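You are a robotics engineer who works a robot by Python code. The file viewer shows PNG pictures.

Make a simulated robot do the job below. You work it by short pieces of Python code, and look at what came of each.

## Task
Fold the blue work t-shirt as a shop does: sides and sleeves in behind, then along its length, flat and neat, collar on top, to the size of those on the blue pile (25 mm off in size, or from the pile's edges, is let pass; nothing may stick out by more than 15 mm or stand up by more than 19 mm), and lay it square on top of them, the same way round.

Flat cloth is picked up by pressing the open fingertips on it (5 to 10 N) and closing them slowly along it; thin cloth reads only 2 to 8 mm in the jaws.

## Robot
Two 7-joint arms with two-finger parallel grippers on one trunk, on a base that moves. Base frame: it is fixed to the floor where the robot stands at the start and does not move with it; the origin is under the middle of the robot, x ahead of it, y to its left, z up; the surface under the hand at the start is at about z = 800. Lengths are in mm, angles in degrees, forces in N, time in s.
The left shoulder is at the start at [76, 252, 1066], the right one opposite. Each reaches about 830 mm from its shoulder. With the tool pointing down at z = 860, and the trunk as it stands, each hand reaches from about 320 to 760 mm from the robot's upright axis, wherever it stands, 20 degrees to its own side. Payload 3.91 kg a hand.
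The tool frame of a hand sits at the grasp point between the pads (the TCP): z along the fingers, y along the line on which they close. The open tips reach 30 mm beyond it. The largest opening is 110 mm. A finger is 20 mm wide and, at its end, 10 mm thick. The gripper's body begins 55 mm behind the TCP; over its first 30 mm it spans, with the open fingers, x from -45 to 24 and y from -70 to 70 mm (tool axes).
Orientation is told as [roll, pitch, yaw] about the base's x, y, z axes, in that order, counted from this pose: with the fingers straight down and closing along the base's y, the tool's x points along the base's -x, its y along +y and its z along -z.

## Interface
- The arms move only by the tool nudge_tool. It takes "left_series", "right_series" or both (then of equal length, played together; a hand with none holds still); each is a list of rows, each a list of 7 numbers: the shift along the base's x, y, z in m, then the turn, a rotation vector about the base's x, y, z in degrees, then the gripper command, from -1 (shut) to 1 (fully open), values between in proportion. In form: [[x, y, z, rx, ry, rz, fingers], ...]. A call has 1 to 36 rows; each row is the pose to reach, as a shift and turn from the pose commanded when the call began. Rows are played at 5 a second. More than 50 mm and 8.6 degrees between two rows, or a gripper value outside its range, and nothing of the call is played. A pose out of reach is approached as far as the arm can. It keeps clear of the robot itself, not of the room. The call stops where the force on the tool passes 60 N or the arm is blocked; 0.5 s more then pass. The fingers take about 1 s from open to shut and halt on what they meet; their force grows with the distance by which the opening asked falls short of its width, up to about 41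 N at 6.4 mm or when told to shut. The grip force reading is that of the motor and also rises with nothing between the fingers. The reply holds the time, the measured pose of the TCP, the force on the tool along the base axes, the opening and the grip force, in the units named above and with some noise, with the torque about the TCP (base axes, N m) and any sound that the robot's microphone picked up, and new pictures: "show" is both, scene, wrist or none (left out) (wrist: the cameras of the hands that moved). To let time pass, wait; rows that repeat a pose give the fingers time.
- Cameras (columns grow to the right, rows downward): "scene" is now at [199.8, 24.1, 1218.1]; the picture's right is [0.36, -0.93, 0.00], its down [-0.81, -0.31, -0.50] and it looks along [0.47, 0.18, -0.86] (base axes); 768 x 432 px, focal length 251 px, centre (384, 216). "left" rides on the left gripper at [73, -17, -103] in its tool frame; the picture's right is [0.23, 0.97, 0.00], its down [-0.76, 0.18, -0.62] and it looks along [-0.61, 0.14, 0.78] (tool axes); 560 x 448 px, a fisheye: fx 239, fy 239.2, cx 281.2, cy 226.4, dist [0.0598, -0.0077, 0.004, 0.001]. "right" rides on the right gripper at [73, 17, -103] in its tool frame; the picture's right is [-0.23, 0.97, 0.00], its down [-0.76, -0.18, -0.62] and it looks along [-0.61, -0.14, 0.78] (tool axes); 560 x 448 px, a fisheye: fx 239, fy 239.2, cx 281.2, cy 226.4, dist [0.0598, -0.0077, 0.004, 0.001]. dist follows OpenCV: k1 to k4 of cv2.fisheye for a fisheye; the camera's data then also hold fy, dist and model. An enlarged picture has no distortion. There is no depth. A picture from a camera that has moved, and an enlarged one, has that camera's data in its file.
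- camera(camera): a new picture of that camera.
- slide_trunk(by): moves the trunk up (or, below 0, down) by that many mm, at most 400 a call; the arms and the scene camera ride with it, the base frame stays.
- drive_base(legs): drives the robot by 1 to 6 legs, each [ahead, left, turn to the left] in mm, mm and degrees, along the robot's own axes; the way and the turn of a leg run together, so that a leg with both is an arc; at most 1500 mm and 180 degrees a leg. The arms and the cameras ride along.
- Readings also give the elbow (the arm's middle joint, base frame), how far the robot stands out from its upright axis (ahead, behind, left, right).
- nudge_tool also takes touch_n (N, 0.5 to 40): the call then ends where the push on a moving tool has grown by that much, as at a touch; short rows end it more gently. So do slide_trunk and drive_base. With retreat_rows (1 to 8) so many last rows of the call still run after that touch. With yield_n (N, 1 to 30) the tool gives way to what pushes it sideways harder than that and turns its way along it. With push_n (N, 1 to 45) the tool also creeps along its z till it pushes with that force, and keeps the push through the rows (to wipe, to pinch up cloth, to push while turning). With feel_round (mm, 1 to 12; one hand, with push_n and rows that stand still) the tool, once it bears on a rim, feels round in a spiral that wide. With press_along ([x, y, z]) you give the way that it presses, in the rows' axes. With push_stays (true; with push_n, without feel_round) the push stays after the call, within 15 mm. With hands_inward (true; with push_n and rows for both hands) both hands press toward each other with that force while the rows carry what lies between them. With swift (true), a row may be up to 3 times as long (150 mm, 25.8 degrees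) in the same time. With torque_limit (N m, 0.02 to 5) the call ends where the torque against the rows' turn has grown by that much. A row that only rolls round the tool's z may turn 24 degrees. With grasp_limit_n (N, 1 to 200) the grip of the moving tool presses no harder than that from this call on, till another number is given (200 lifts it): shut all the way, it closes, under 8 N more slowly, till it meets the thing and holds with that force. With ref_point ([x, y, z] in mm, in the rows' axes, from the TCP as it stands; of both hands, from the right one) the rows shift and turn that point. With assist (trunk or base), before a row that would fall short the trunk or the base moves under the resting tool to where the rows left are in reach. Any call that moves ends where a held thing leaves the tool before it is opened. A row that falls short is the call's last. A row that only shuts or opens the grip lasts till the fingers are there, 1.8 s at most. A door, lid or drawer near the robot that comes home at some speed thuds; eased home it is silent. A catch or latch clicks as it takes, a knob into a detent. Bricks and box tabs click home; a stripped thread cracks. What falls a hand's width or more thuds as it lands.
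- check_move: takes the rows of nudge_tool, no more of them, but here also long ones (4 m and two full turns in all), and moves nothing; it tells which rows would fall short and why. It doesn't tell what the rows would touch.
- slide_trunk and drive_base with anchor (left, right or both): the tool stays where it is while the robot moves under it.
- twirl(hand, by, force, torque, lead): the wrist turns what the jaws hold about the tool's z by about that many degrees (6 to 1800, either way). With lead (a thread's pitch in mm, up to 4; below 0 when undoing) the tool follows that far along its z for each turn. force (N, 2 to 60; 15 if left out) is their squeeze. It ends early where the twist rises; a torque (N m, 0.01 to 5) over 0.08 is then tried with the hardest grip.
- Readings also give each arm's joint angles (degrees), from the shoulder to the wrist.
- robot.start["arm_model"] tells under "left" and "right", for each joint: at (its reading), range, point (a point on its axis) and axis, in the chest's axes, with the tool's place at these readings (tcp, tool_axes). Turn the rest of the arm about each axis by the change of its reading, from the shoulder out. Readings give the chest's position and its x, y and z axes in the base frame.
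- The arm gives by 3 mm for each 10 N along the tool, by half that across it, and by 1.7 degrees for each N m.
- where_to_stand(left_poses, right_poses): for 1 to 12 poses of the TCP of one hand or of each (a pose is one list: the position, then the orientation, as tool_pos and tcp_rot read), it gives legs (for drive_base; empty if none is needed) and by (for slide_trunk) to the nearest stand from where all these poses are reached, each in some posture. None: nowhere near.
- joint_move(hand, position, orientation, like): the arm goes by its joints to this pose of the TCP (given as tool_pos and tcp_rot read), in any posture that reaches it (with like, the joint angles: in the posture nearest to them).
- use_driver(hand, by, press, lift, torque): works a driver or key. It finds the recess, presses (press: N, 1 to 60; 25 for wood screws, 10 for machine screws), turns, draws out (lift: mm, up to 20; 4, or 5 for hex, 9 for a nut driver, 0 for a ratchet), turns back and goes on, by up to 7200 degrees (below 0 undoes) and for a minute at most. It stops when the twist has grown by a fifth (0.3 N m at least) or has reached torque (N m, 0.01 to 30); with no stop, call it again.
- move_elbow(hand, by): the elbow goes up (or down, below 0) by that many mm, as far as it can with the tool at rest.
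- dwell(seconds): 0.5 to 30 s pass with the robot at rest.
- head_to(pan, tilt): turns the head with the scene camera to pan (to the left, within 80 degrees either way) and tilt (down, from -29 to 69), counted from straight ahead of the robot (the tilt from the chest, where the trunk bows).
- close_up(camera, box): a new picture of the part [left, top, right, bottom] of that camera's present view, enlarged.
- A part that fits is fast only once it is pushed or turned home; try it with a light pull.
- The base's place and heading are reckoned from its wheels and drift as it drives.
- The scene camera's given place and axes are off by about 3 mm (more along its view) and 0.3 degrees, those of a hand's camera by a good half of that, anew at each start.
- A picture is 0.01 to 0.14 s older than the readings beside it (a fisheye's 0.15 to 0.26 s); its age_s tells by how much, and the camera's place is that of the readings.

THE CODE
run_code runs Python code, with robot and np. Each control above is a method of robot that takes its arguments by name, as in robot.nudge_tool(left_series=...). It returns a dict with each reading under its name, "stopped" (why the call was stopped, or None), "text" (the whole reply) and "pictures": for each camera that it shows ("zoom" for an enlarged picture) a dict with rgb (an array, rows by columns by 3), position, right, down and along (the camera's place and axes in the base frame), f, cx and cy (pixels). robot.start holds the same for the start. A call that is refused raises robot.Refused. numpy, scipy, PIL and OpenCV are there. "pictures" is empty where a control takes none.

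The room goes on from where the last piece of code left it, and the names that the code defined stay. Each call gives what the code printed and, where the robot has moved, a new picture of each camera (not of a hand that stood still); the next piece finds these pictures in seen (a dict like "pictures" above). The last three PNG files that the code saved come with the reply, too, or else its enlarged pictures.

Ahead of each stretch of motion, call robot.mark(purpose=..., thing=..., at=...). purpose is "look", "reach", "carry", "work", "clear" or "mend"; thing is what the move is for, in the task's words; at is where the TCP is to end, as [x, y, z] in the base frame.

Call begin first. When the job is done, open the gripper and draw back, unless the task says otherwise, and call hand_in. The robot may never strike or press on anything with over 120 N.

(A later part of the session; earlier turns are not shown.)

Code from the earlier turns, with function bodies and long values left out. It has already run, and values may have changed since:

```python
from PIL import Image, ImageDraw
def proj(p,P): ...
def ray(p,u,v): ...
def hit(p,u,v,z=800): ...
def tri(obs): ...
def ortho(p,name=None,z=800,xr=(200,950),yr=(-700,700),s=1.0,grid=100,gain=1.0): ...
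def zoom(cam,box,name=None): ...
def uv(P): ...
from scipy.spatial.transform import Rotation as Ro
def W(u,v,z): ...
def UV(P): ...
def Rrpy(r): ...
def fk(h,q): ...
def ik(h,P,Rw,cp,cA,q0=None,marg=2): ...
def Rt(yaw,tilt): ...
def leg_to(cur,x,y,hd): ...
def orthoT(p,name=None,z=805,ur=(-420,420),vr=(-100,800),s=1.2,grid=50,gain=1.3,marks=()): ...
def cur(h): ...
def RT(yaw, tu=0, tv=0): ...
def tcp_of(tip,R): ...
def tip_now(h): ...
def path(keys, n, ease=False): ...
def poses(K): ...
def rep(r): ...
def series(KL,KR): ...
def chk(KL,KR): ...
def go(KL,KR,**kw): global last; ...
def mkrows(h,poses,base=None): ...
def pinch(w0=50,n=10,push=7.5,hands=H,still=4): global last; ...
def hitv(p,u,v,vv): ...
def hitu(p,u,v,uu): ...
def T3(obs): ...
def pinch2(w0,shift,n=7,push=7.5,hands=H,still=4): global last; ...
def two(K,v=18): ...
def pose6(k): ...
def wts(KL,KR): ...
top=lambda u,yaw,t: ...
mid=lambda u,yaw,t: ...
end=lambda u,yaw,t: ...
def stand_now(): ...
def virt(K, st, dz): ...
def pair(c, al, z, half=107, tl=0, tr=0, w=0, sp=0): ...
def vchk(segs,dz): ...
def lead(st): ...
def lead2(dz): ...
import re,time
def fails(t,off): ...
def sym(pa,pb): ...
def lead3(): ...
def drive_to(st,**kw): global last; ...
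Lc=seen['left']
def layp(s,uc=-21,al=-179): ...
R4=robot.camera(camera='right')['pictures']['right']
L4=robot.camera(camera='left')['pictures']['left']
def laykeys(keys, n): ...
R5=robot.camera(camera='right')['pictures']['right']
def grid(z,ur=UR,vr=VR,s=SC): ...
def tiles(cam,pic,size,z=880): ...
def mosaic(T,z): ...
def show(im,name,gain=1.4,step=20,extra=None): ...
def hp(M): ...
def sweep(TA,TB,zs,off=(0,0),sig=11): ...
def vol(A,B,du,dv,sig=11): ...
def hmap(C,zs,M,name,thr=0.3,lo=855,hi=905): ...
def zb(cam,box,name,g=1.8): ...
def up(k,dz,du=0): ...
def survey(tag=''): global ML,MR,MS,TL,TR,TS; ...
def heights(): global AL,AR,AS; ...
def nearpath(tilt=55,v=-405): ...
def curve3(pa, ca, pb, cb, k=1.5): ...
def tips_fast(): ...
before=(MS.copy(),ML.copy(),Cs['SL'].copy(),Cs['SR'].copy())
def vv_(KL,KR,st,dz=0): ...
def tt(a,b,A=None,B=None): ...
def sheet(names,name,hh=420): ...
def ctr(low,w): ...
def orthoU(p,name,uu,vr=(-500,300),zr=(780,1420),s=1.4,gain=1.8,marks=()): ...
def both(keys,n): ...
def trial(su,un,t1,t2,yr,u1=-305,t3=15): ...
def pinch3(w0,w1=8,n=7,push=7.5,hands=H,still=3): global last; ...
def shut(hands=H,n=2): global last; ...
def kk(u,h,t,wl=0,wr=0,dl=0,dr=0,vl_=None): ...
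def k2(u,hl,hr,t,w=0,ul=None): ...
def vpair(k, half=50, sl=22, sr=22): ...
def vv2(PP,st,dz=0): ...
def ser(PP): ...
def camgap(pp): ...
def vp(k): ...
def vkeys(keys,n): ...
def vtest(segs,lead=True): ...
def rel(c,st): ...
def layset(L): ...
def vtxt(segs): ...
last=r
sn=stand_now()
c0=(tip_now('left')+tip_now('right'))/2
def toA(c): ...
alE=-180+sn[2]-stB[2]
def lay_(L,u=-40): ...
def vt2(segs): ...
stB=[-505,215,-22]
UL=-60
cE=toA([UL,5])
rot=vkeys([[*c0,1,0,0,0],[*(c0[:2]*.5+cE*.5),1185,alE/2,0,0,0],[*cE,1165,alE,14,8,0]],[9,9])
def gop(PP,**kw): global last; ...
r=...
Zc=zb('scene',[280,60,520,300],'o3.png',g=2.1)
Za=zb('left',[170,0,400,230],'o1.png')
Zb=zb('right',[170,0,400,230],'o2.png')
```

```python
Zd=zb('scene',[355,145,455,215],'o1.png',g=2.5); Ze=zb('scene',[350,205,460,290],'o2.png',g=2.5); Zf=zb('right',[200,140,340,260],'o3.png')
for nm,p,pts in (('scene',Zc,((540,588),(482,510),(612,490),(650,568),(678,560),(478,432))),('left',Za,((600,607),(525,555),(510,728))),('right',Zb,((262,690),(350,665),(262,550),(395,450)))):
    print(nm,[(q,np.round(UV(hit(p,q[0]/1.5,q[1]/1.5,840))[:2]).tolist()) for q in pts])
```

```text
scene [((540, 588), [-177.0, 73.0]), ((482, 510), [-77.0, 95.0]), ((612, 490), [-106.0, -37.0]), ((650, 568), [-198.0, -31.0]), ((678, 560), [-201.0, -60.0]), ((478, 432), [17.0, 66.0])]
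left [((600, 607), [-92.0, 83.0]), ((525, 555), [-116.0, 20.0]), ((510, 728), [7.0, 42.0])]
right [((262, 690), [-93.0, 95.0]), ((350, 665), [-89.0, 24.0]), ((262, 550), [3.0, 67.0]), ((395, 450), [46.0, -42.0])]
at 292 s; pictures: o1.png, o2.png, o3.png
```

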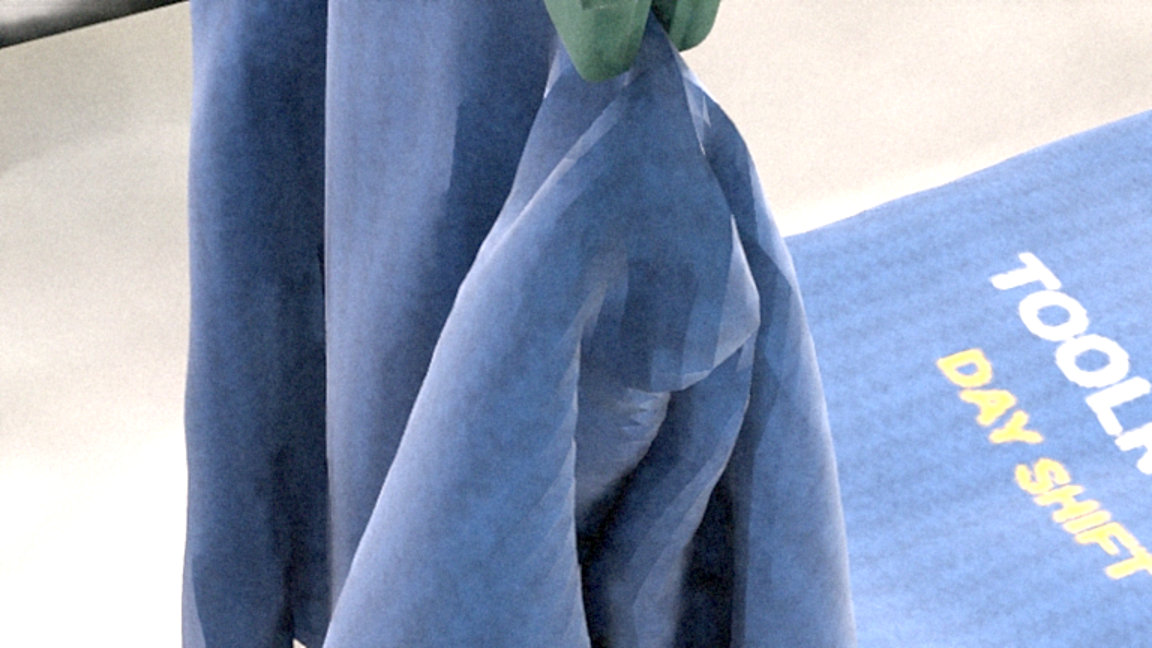

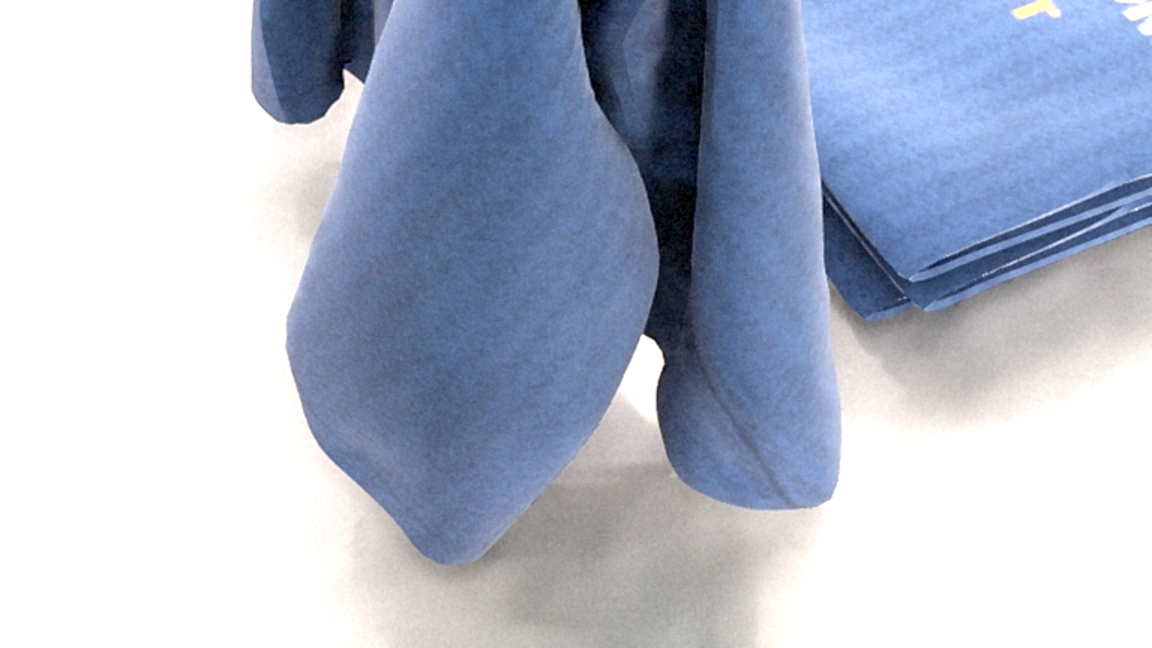

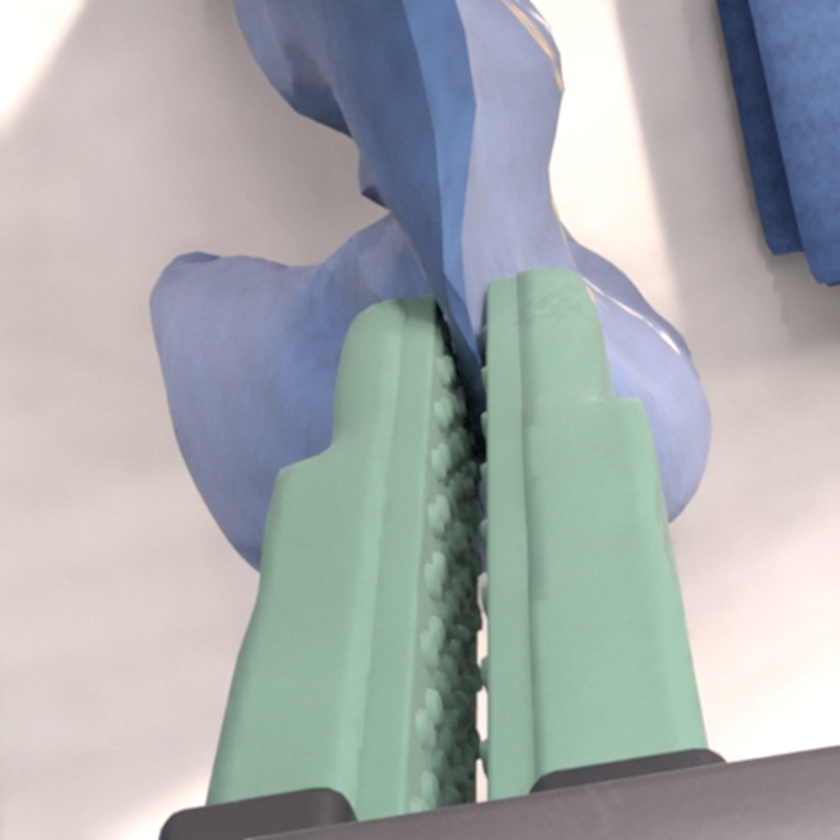

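```python
Ln=robot.camera(camera='left')['pictures']['left']; Rn=robot.camera(camera='right')['pictures']['right']
O=Image.new('RGB',(1500,1000))
for i,(nm,p) in enumerate((('Lc',Lc),('L4',L4),('Lnow',Ln),('R4',R4),('R5',R5),('Rnow',Rn))):
    a=p['rgb'][160:280,220:340]; a=np.clip((a/255.)**0.6*255*1.3,0,255).astype(np.uint8)
    I=Image.fromarray(a).resize((480,480),Image.BICUBIC); ImageDraw.Draw(I).text((4,4),nm,fill=(255,0,0)); O.paste(I,((i%3)*500,(i//3)*500))
O.save('o1.png')
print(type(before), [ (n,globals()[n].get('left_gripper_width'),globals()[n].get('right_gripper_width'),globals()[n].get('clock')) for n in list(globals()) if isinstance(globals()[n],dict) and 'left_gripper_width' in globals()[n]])
```

```text
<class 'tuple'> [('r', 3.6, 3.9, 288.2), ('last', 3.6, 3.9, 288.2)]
at 292 s; pictures: o1.png
```

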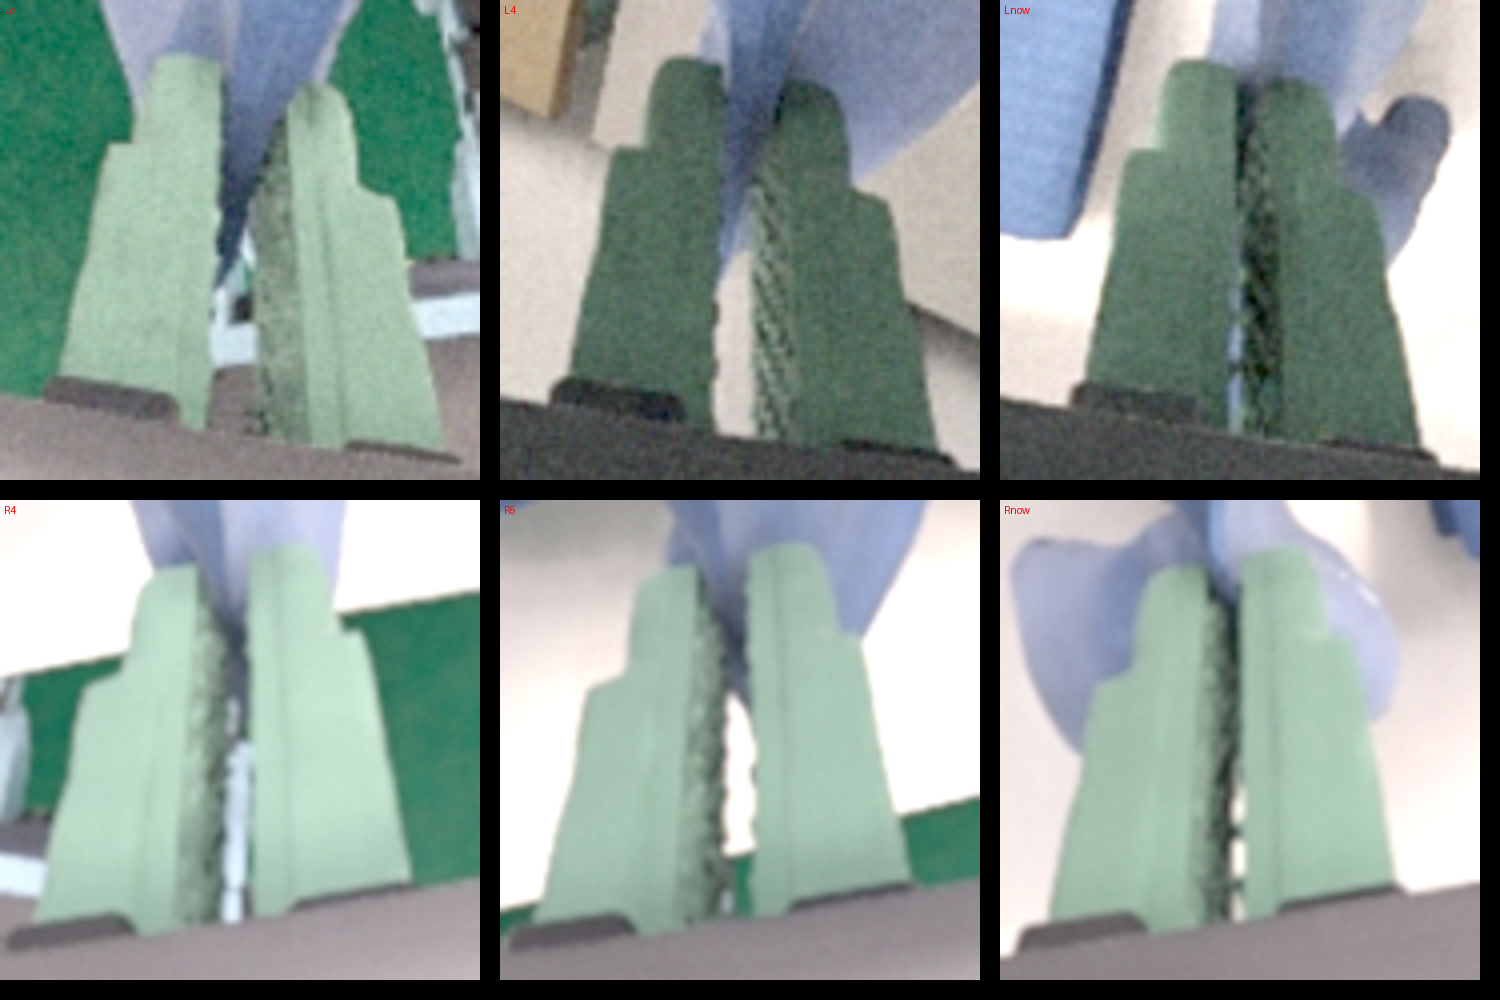

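```python
robot.mark(purpose='mend',thing='blue work t-shirt (lay it on the table)',at=[float(x) for x in W(UL,375,860)])
c0=(tip_now('left')+tip_now('right'))/2
K=[[*c0,-180,14,8,0],[UL,15,1138,-180,16,10,0],[UL,80,1108,-180,20,12,0],[UL-4,145,1072,-180,24,14,0],[UL-8,198,1036,-180,27,16,0]]
PP=vkeys(K,[2,3,3,3]); t=robot.check_move(**ser(PP))['text']; print(t)
if 'every row' in t:
    r=gop(PP,show='both')
    Zc=zb('scene',[230,120,500,300],'o3.png',g=2.1)
```

```text
every row is in reach
stopped None t 295.3
left tip [ -17.5  199.1 1035.7] rot [-28.7, 18.9, -19.2] F(uvz) [-1.4  1.1 -0.4] w 3.6 g 8.3 q [76.9, 44.9, -64.7, 91.3, -74.2, 85.6, -119.5]
right tip [-119.7  198.1 1036.2] rot [17.1, 20.8, 177.1] F(uvz) [ 0.1  0.2 -0.6] w 3.9 g 9.5 q [111.5, -14.5, -103.7, 94.3, -101.5, 86.0, 84.5]
at 295 s; pictures: scene, right, left, o3.png
```

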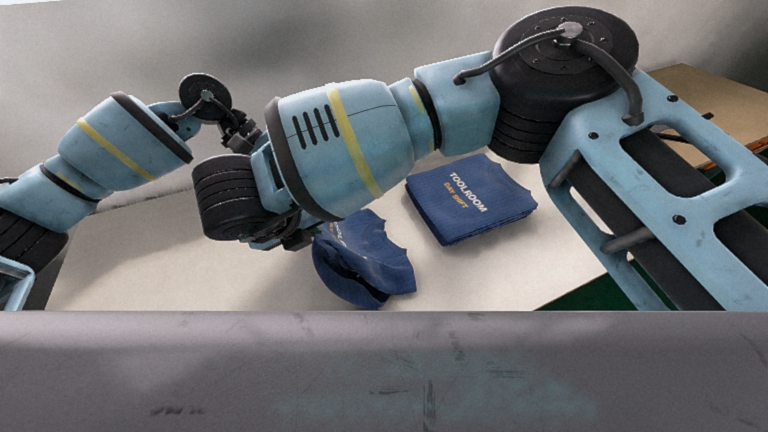

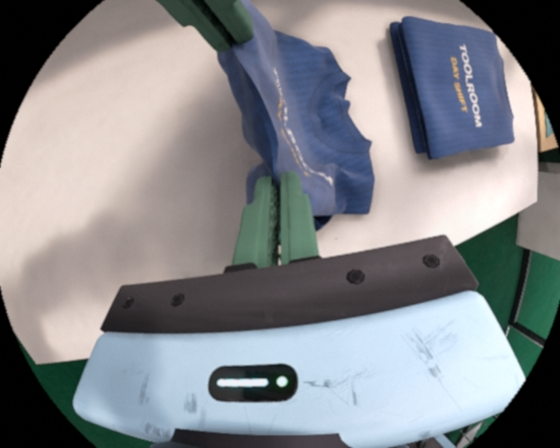

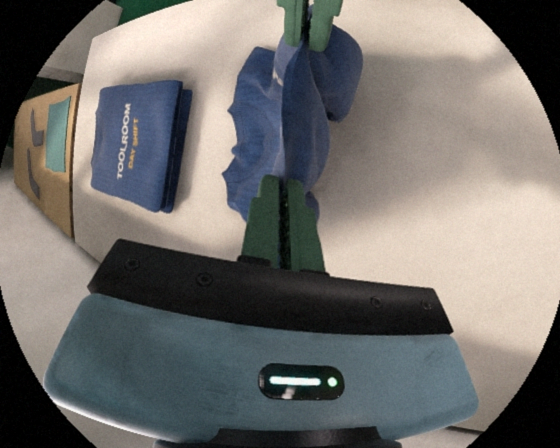

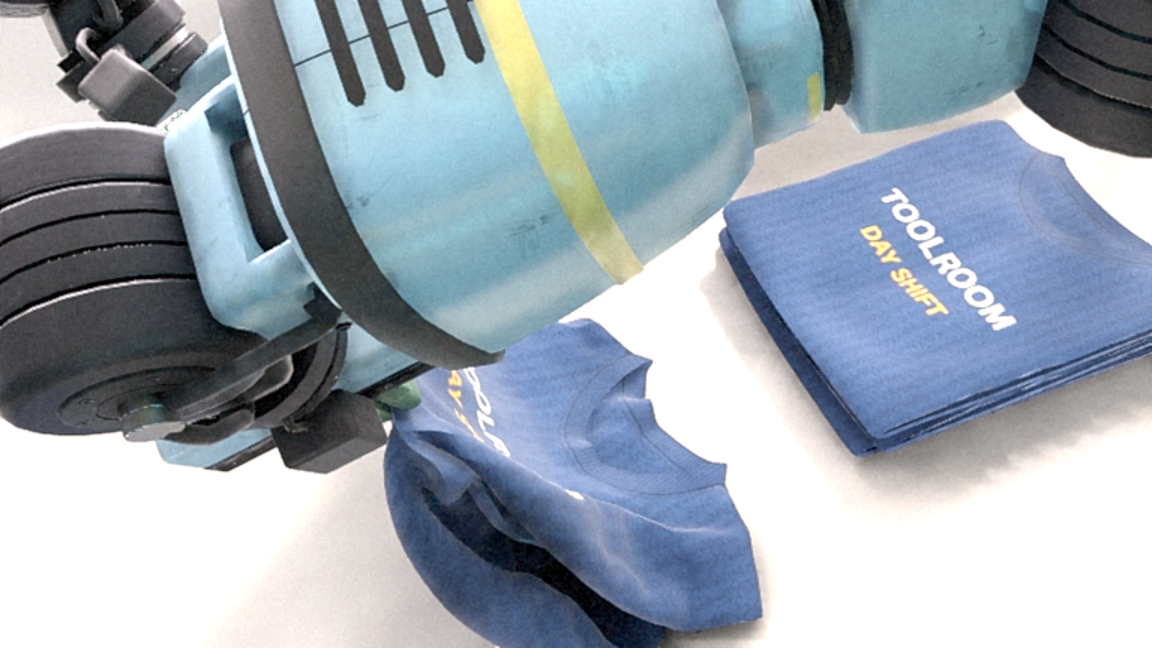

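```python
r=drive_to([-503,440,-18],anchor='both')
c0=(tip_now('left')+tip_now('right'))/2
K=[[*c0,-180,28,16,0],[UL-8,262,975,-180,30,22,0],[UL-8,322,905,-180,32,28,0],[UL-8,378,838,-180,35,32,0]]
PP=vkeys(K,[3,3,3]); t=robot.check_move(**ser(PP))['text']; print(t)
if 'every row' in t and r['stopped'] is None:
    r=gop(PP,show='both')
    Zc=zb('scene',[260,150,530,310],'o3.png',g=2.1)
```

```text
leg [-74.4 214.9   4.2]
stopped None t 300.7
left tip [ -16.6  202.7 1036.2] rot [-28.8, 19.0, -19.0] F(uvz) [-2.   0.7 -0.4] w 3.6 g 8.0 q [87.0, -1.0, -69.9, 44.0, -80.5, 83.8, -125.0]
right tip [-119.2  200.9 1036.2] rot [17.1, 20.9, 177.0] F(uvz) [ 0.3  0.2 -0.6] w 3.9 g 9.6 q [115.6, 26.2, -112.9, 119.4, -109.6, 78.4, 75.2]
stand [-498.4  445.6  -18.1]
every row is in reach
stopped None t 303.5
left tip [-16.8 377.4 838.2] rot [-36.7, 17.3, -21.9] F(uvz) [-2.2  1.   0. ] w 3.6 g 7.8 q [61.4, 26.3, -68.6, 65.3, -80.6, 69.5, -144.6]
right tip [-119.1  378.   838.1] rot [33.9, 18.0, -177.3] F(uvz) [-0.2  0.2 -0.1] w 3.9 g 9.1 q [82.5, -15.4, -119.8, 80.6, -126.4, 93.0, 83.8]
at 304 s; pictures: scene, right, left, o3.png
```

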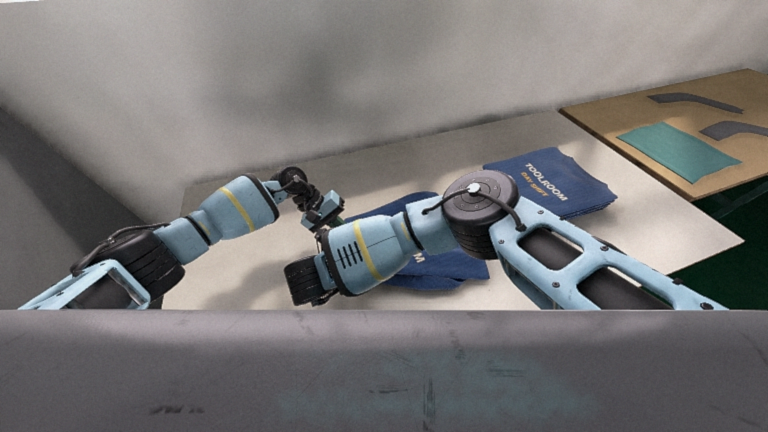

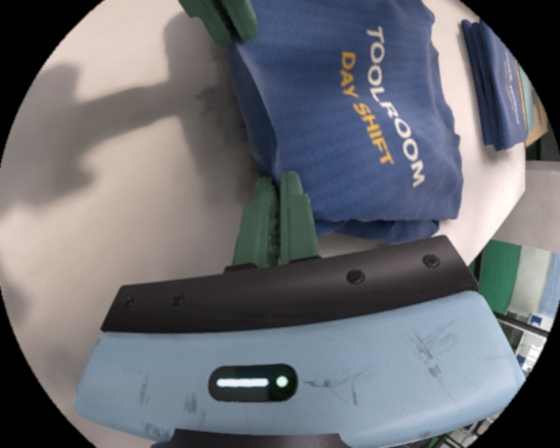

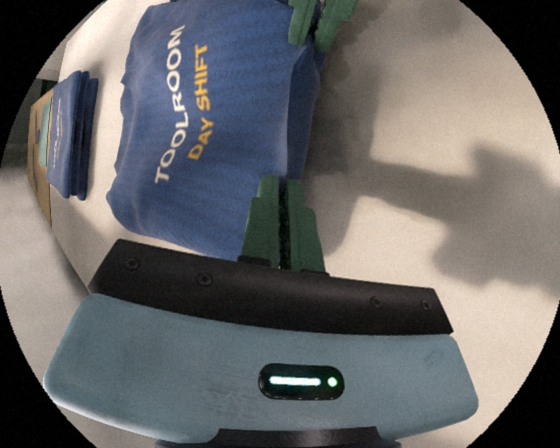

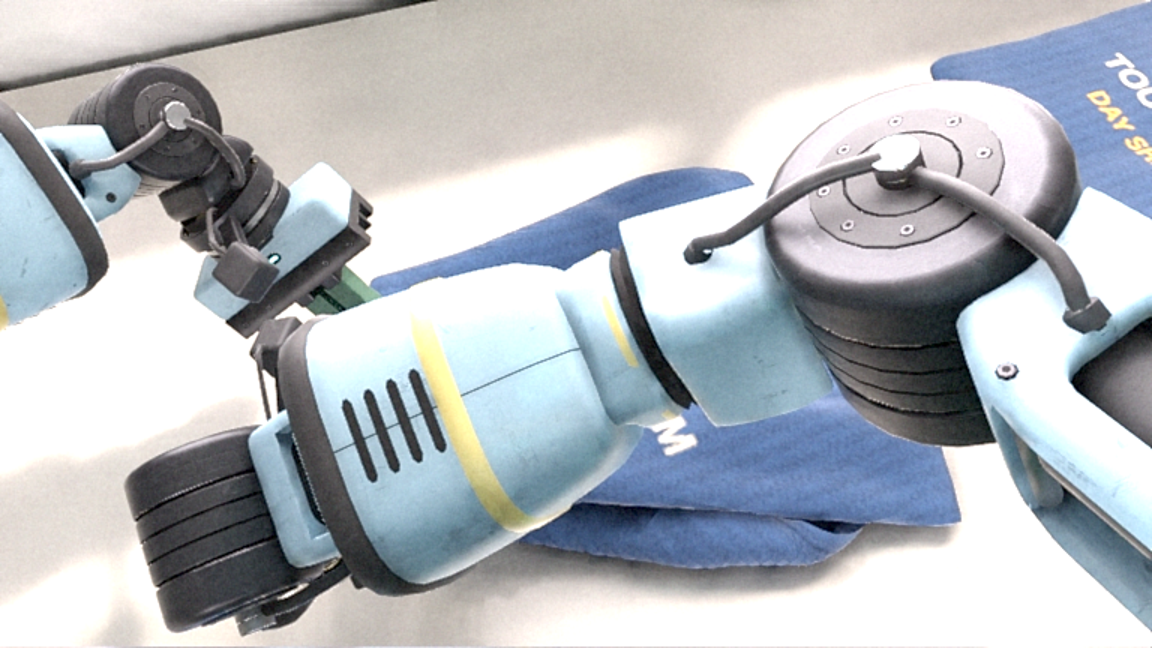

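```python
def relW(a,b,st=None):
    st=stand_now() if st is None else st; t=np.radians(st[2]); return [st[0]+a*np.cos(t)-b*np.sin(t),st[1]+a*np.sin(t)+b*np.cos(t)]
def blend(pa,pb,n):
    # straight blend of two (P,R,w) poses
    rv=(pb[1]*pa[1].inv()).as_rotvec()
    return [(pa[0]+(pb[0]-pa[0])*f,Ro.from_rotvec(rv*f)*pa[1],pa[2]+(pb[2]-pa[2])*f) for f in np.arange(1,n+1)/n]
hd=stand_now()[2]
A=vkeys([[UL-8,378,838,-180,35,32,0],[UL-8,382,828,-180,35,32,0],[UL-8,382,829,-180,35,32,24],[UL-8,396,856,-180,27,24,30]],[1,3,2])
kl=[UL-8+85,400,915,15,-12,-16,40]; kr=[UL-8-95,385,915,-185,12,-10,40]
Bl=blend(A[-1][0],poses([kl])[0],4); Br=blend(A[-1][1],poses([kr])[0],4)
PP=A+[list(x) for x in zip(Bl,Br)]
print([round(camgap(p)) for p in PP]); t=robot.check_move(**ser(PP))['text']; print(t)
KL=path([kl,[*relW(540,40),990,100+hd,0,-8,44],[*relW(530,-40),990,270+hd,0,-12,49]],[10,21])
KR=path([kr,[*relW(430,-200),1010,-215+hd,0,0,44],[*relW(500,-340),1060,-270+hd,0,0,44]],[10,21])
print([round(camgap(p)) for p in zip(poses(KL),poses(KR))])
P2=[list(x) for x in zip(poses(KL),poses(KR))]
print(robot.check_move(**ser(PP[4::2]+P2))['text'])
```

```text
[15, 15, 15, 15, 15, 15, 20, 27, 35, 45]
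every row is in reach
[52, 64, 79, 97, 95, 94, 97, 105, 118, 135, 148, 163, 169, 169, 171, 175, 180, 186, 195, 205, 216, 229, 243, 258, 273, 289, 306, 323, 340, 356, 372]
every row is in reach
at 304 s; pictures: scene
```

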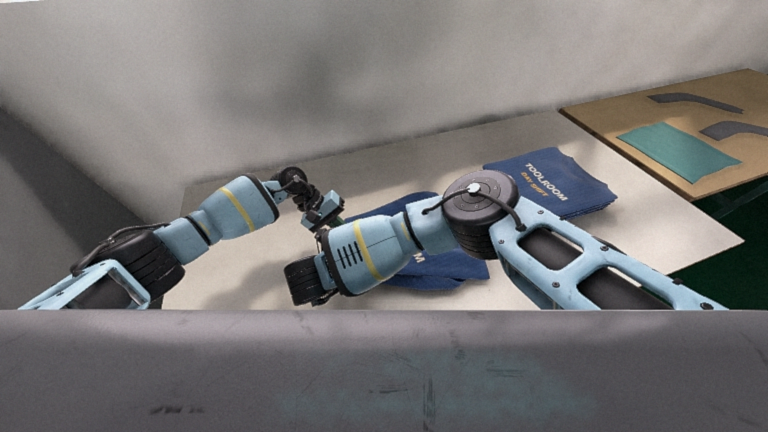

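```python
robot.mark(purpose='clear',thing='blue work t-shirt',at=[float(x) for x in W(UL+77,400,945)])
r=gop(PP,show='both')
Rx=robot.camera(camera='right')['pictures']['right']; Lx=robot.camera(camera='left')['pictures']['left']
orthoT(Lx,'o1.png',z=818,ur=(-300,150),vr=(-40,460),s=1.8,grid=50,gain=1.5)
orthoT(Rx,'o2.png',z=818,ur=(-300,150),vr=(-40,460),s=1.8,grid=50,gain=1.5)
```

```text
stopped None t 307.8
left tip [ 16.6 399.7 914.7] rot [-13.0, 15.8, 4.4] F(uvz) [-0.4  1.1 -0.4] w 40.3 g 0.1 q [75.1, 28.5, -75.3, 75.5, -91.9, 79.1, -103.9]
right tip [-162.4  385.6  915.5] rot [9.2, 12.7, 166.9] F(uvz) [-0.1  0.3 -0.1] w 41.0 g 0.0 q [87.1, 1.1, -102.5, 103.4, -116.4, 90.0, 92.6]
at 308 s; pictures: scene, right, left, o1.png, o2.png
```

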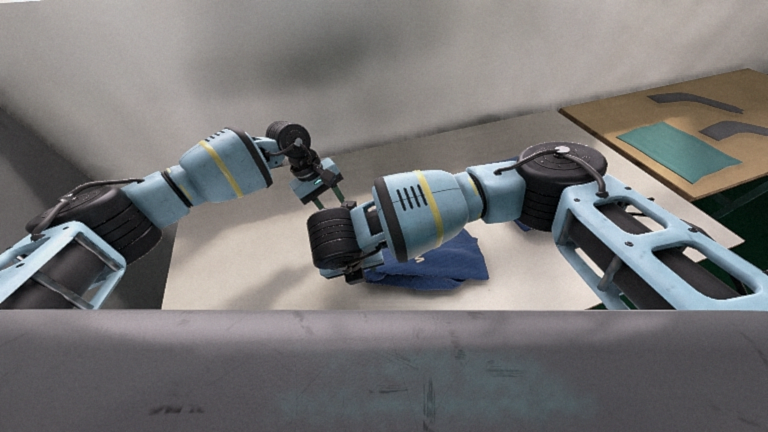

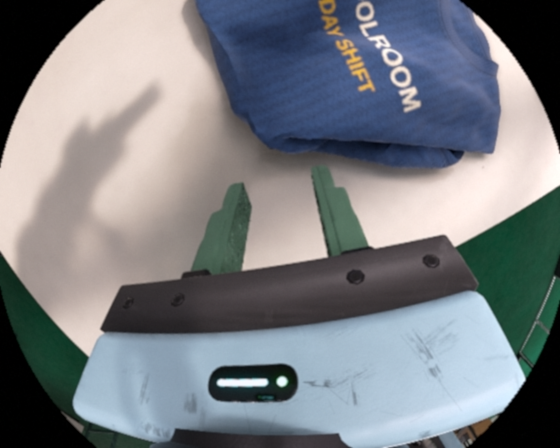

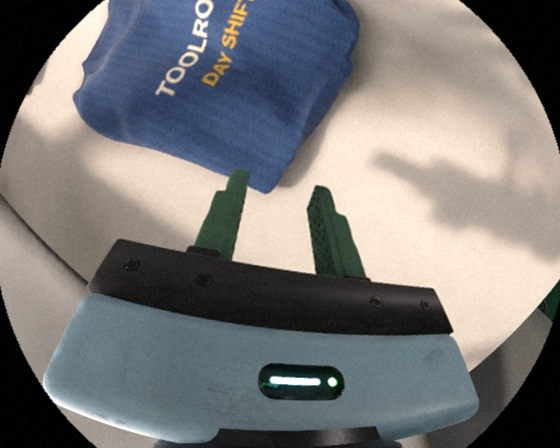

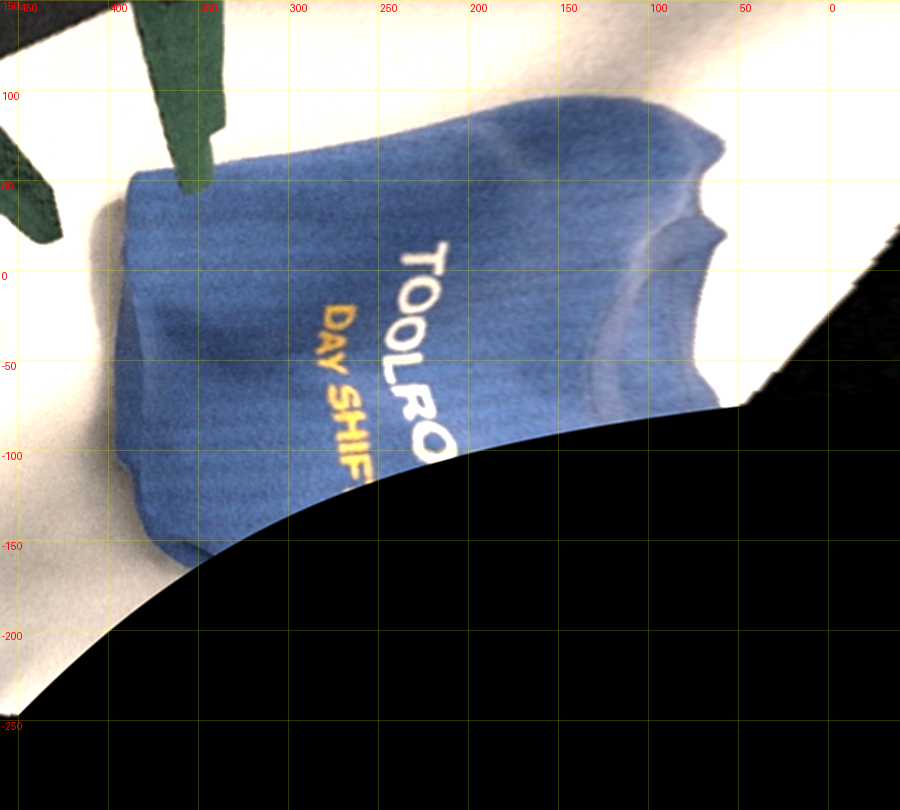

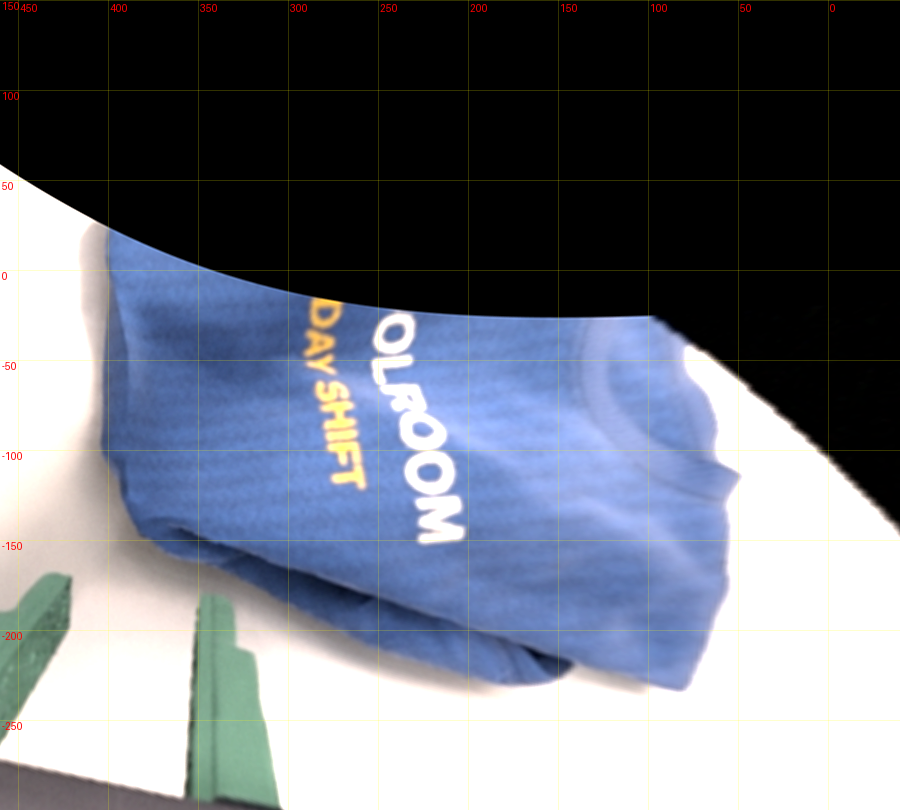

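```python
robot.mark(purpose='mend',thing='blue work t-shirt (far shoulder corner)',at=[float(x) for x in W(70,70,850)])
r=gop(P2,show='none')
r=drive_to([-497,125,0])
Sx=robot.camera(camera='scene')['pictures']['scene']; Lx=robot.camera(camera='left')['pictures']['left']; Rx=robot.camera(camera='right')['pictures']['right']
Zs3=zb('scene',[290,185,440,300],'o1.png'); orthoT(Lx,'o2.png',z=825,ur=(-150,160),vr=(-20,420),s=2.2,grid=20,gain=1.5)
Zl3=zb('left',[200,60,400,220],'o3.png')
```

```text
stopped None t 314.5
left tip [ -7.1 242.9 990.2] rot [3.8, -11.4, -117.9] F(uvz) [ 1.2  1.1 -1. ] w 49.3 g 0.0 q [78.8, 2.8, -65.6, 66.2, -114.7, 90.4, 146.2]
right tip [-129.1  -33.7 1059.8] rot [-0.1, -0.2, 62.7] F(uvz) [-0.4  0.2  0.4] w 43.9 g 0.0 q [96.4, 52.1, -82.9, 88.1, -91.3, 95.2, 125.9]
leg [  51.9 -317.8   18.1]
stopped None t 317.7
left tip [ 32.9  82.7 989.9] rot [3.8, -11.3, -99.5] F(uvz) [ 1.2  1.4 -1. ] w 49.3 g 0.1 q [78.8, 2.7, -65.6, 66.1, -114.7, 90.4, 146.2]
right tip [   3.8 -217.7 1058.7] rot [-0.1, -0.2, 81.1] F(uvz) [-0.4 -0.1  0.1] w 43.9 g 0.0 q [96.4, 52.1, -82.9, 88.2, -91.4, 95.2, 125.9]
stand [-500.7  124.8    0.2]
at 318 s; pictures: scene, right, left, o1.png, o2.png, o3.png
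```

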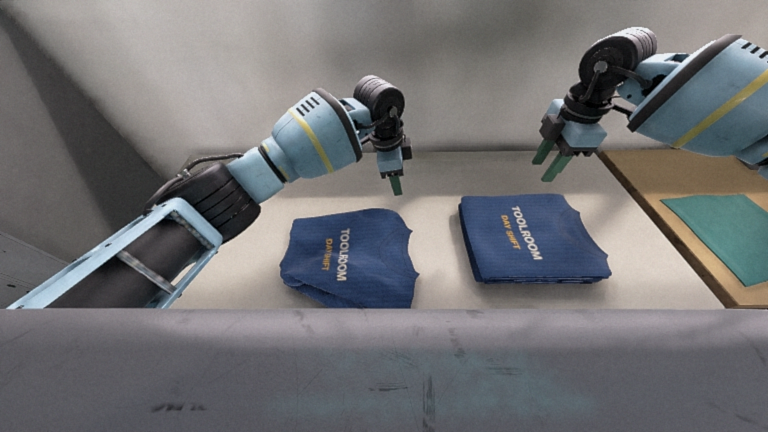

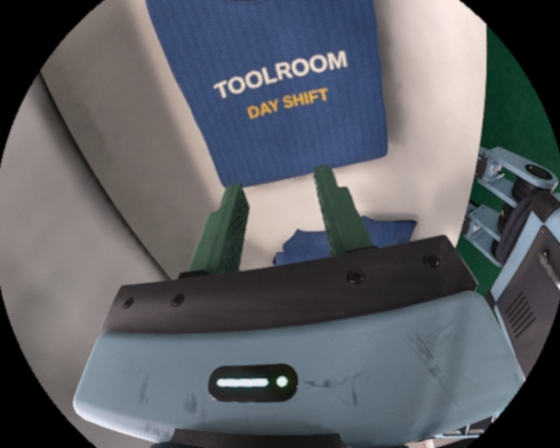

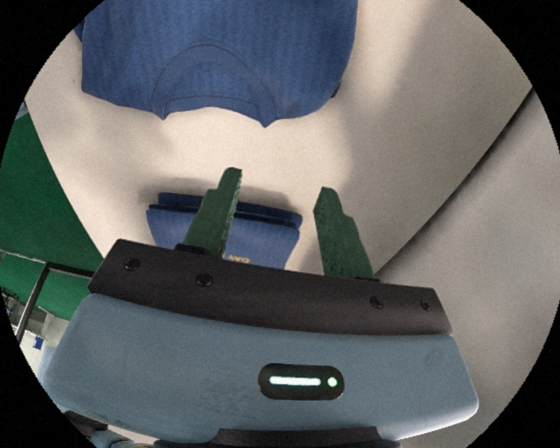

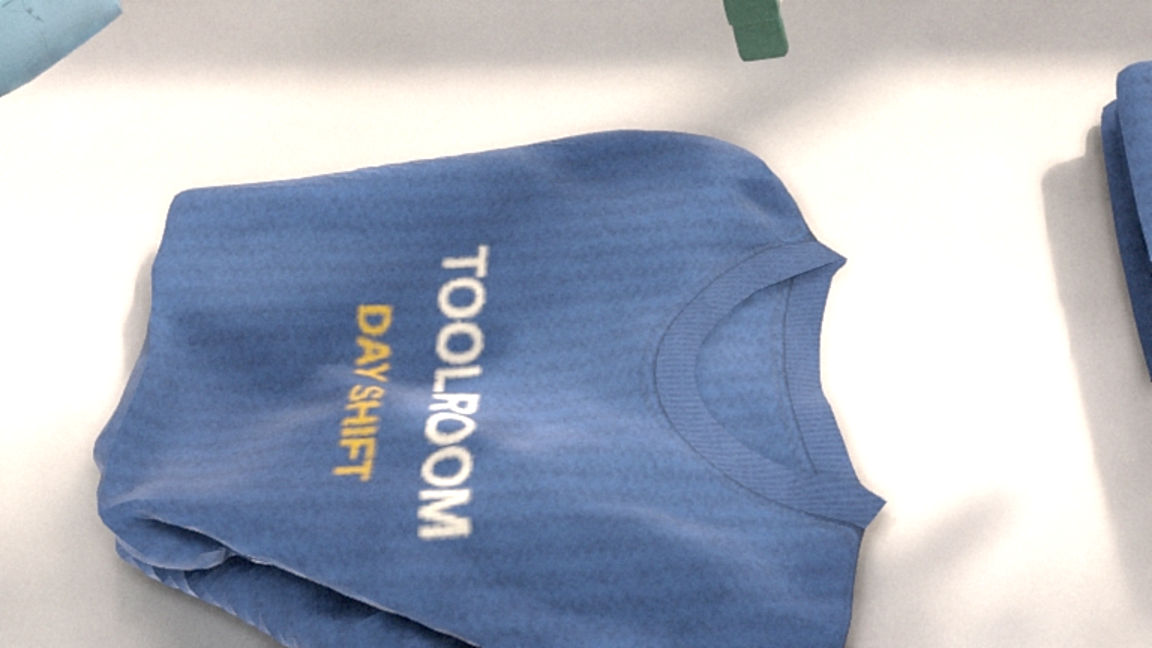

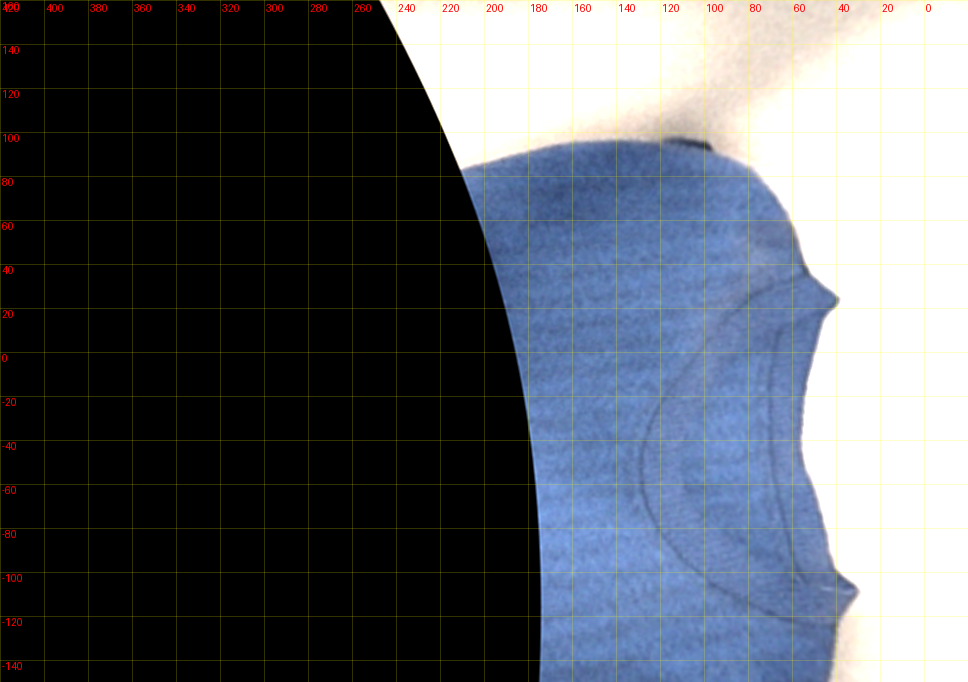

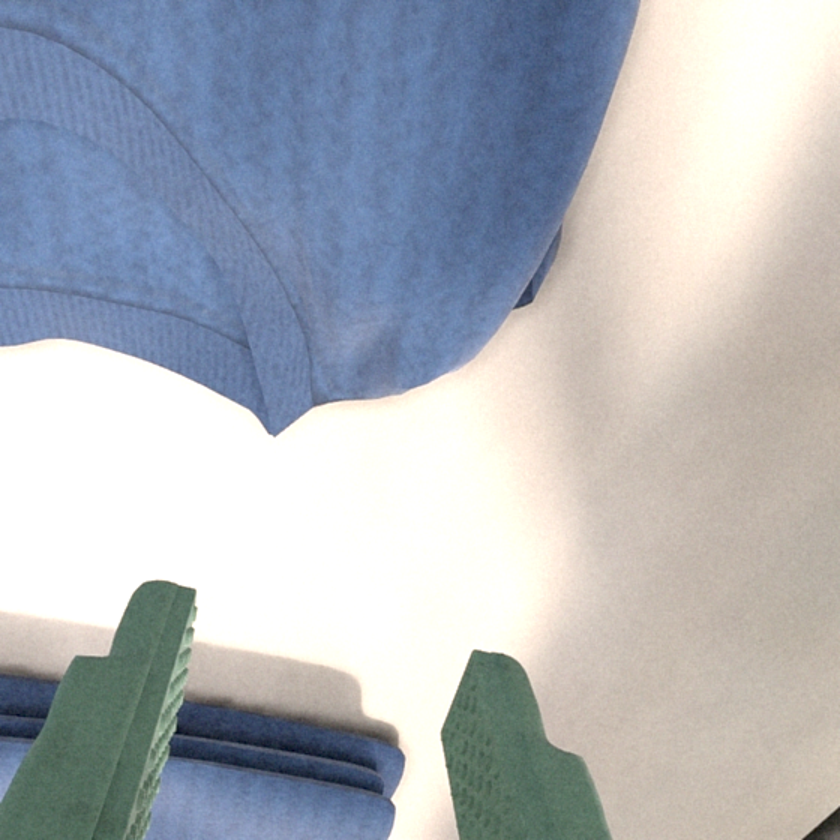

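```python
Zr3=zb('right',[255,205,345,280],'o1.png'); Zs4=zb('scene',[360,195,430,240],'o2.png'); Zl4=zb('left',[255,70,355,170],'o3.png')
print(UV(Zr3['position']),UV(Zl4['position']),UV(Zs4['position']))
```

```text
[ -13.  -290.8 1191.4] [   7.2  180.  1105.1] [-406.5  120.8 1431.6]
at 318 s; pictures: o1.png, o2.png, o3.png
```

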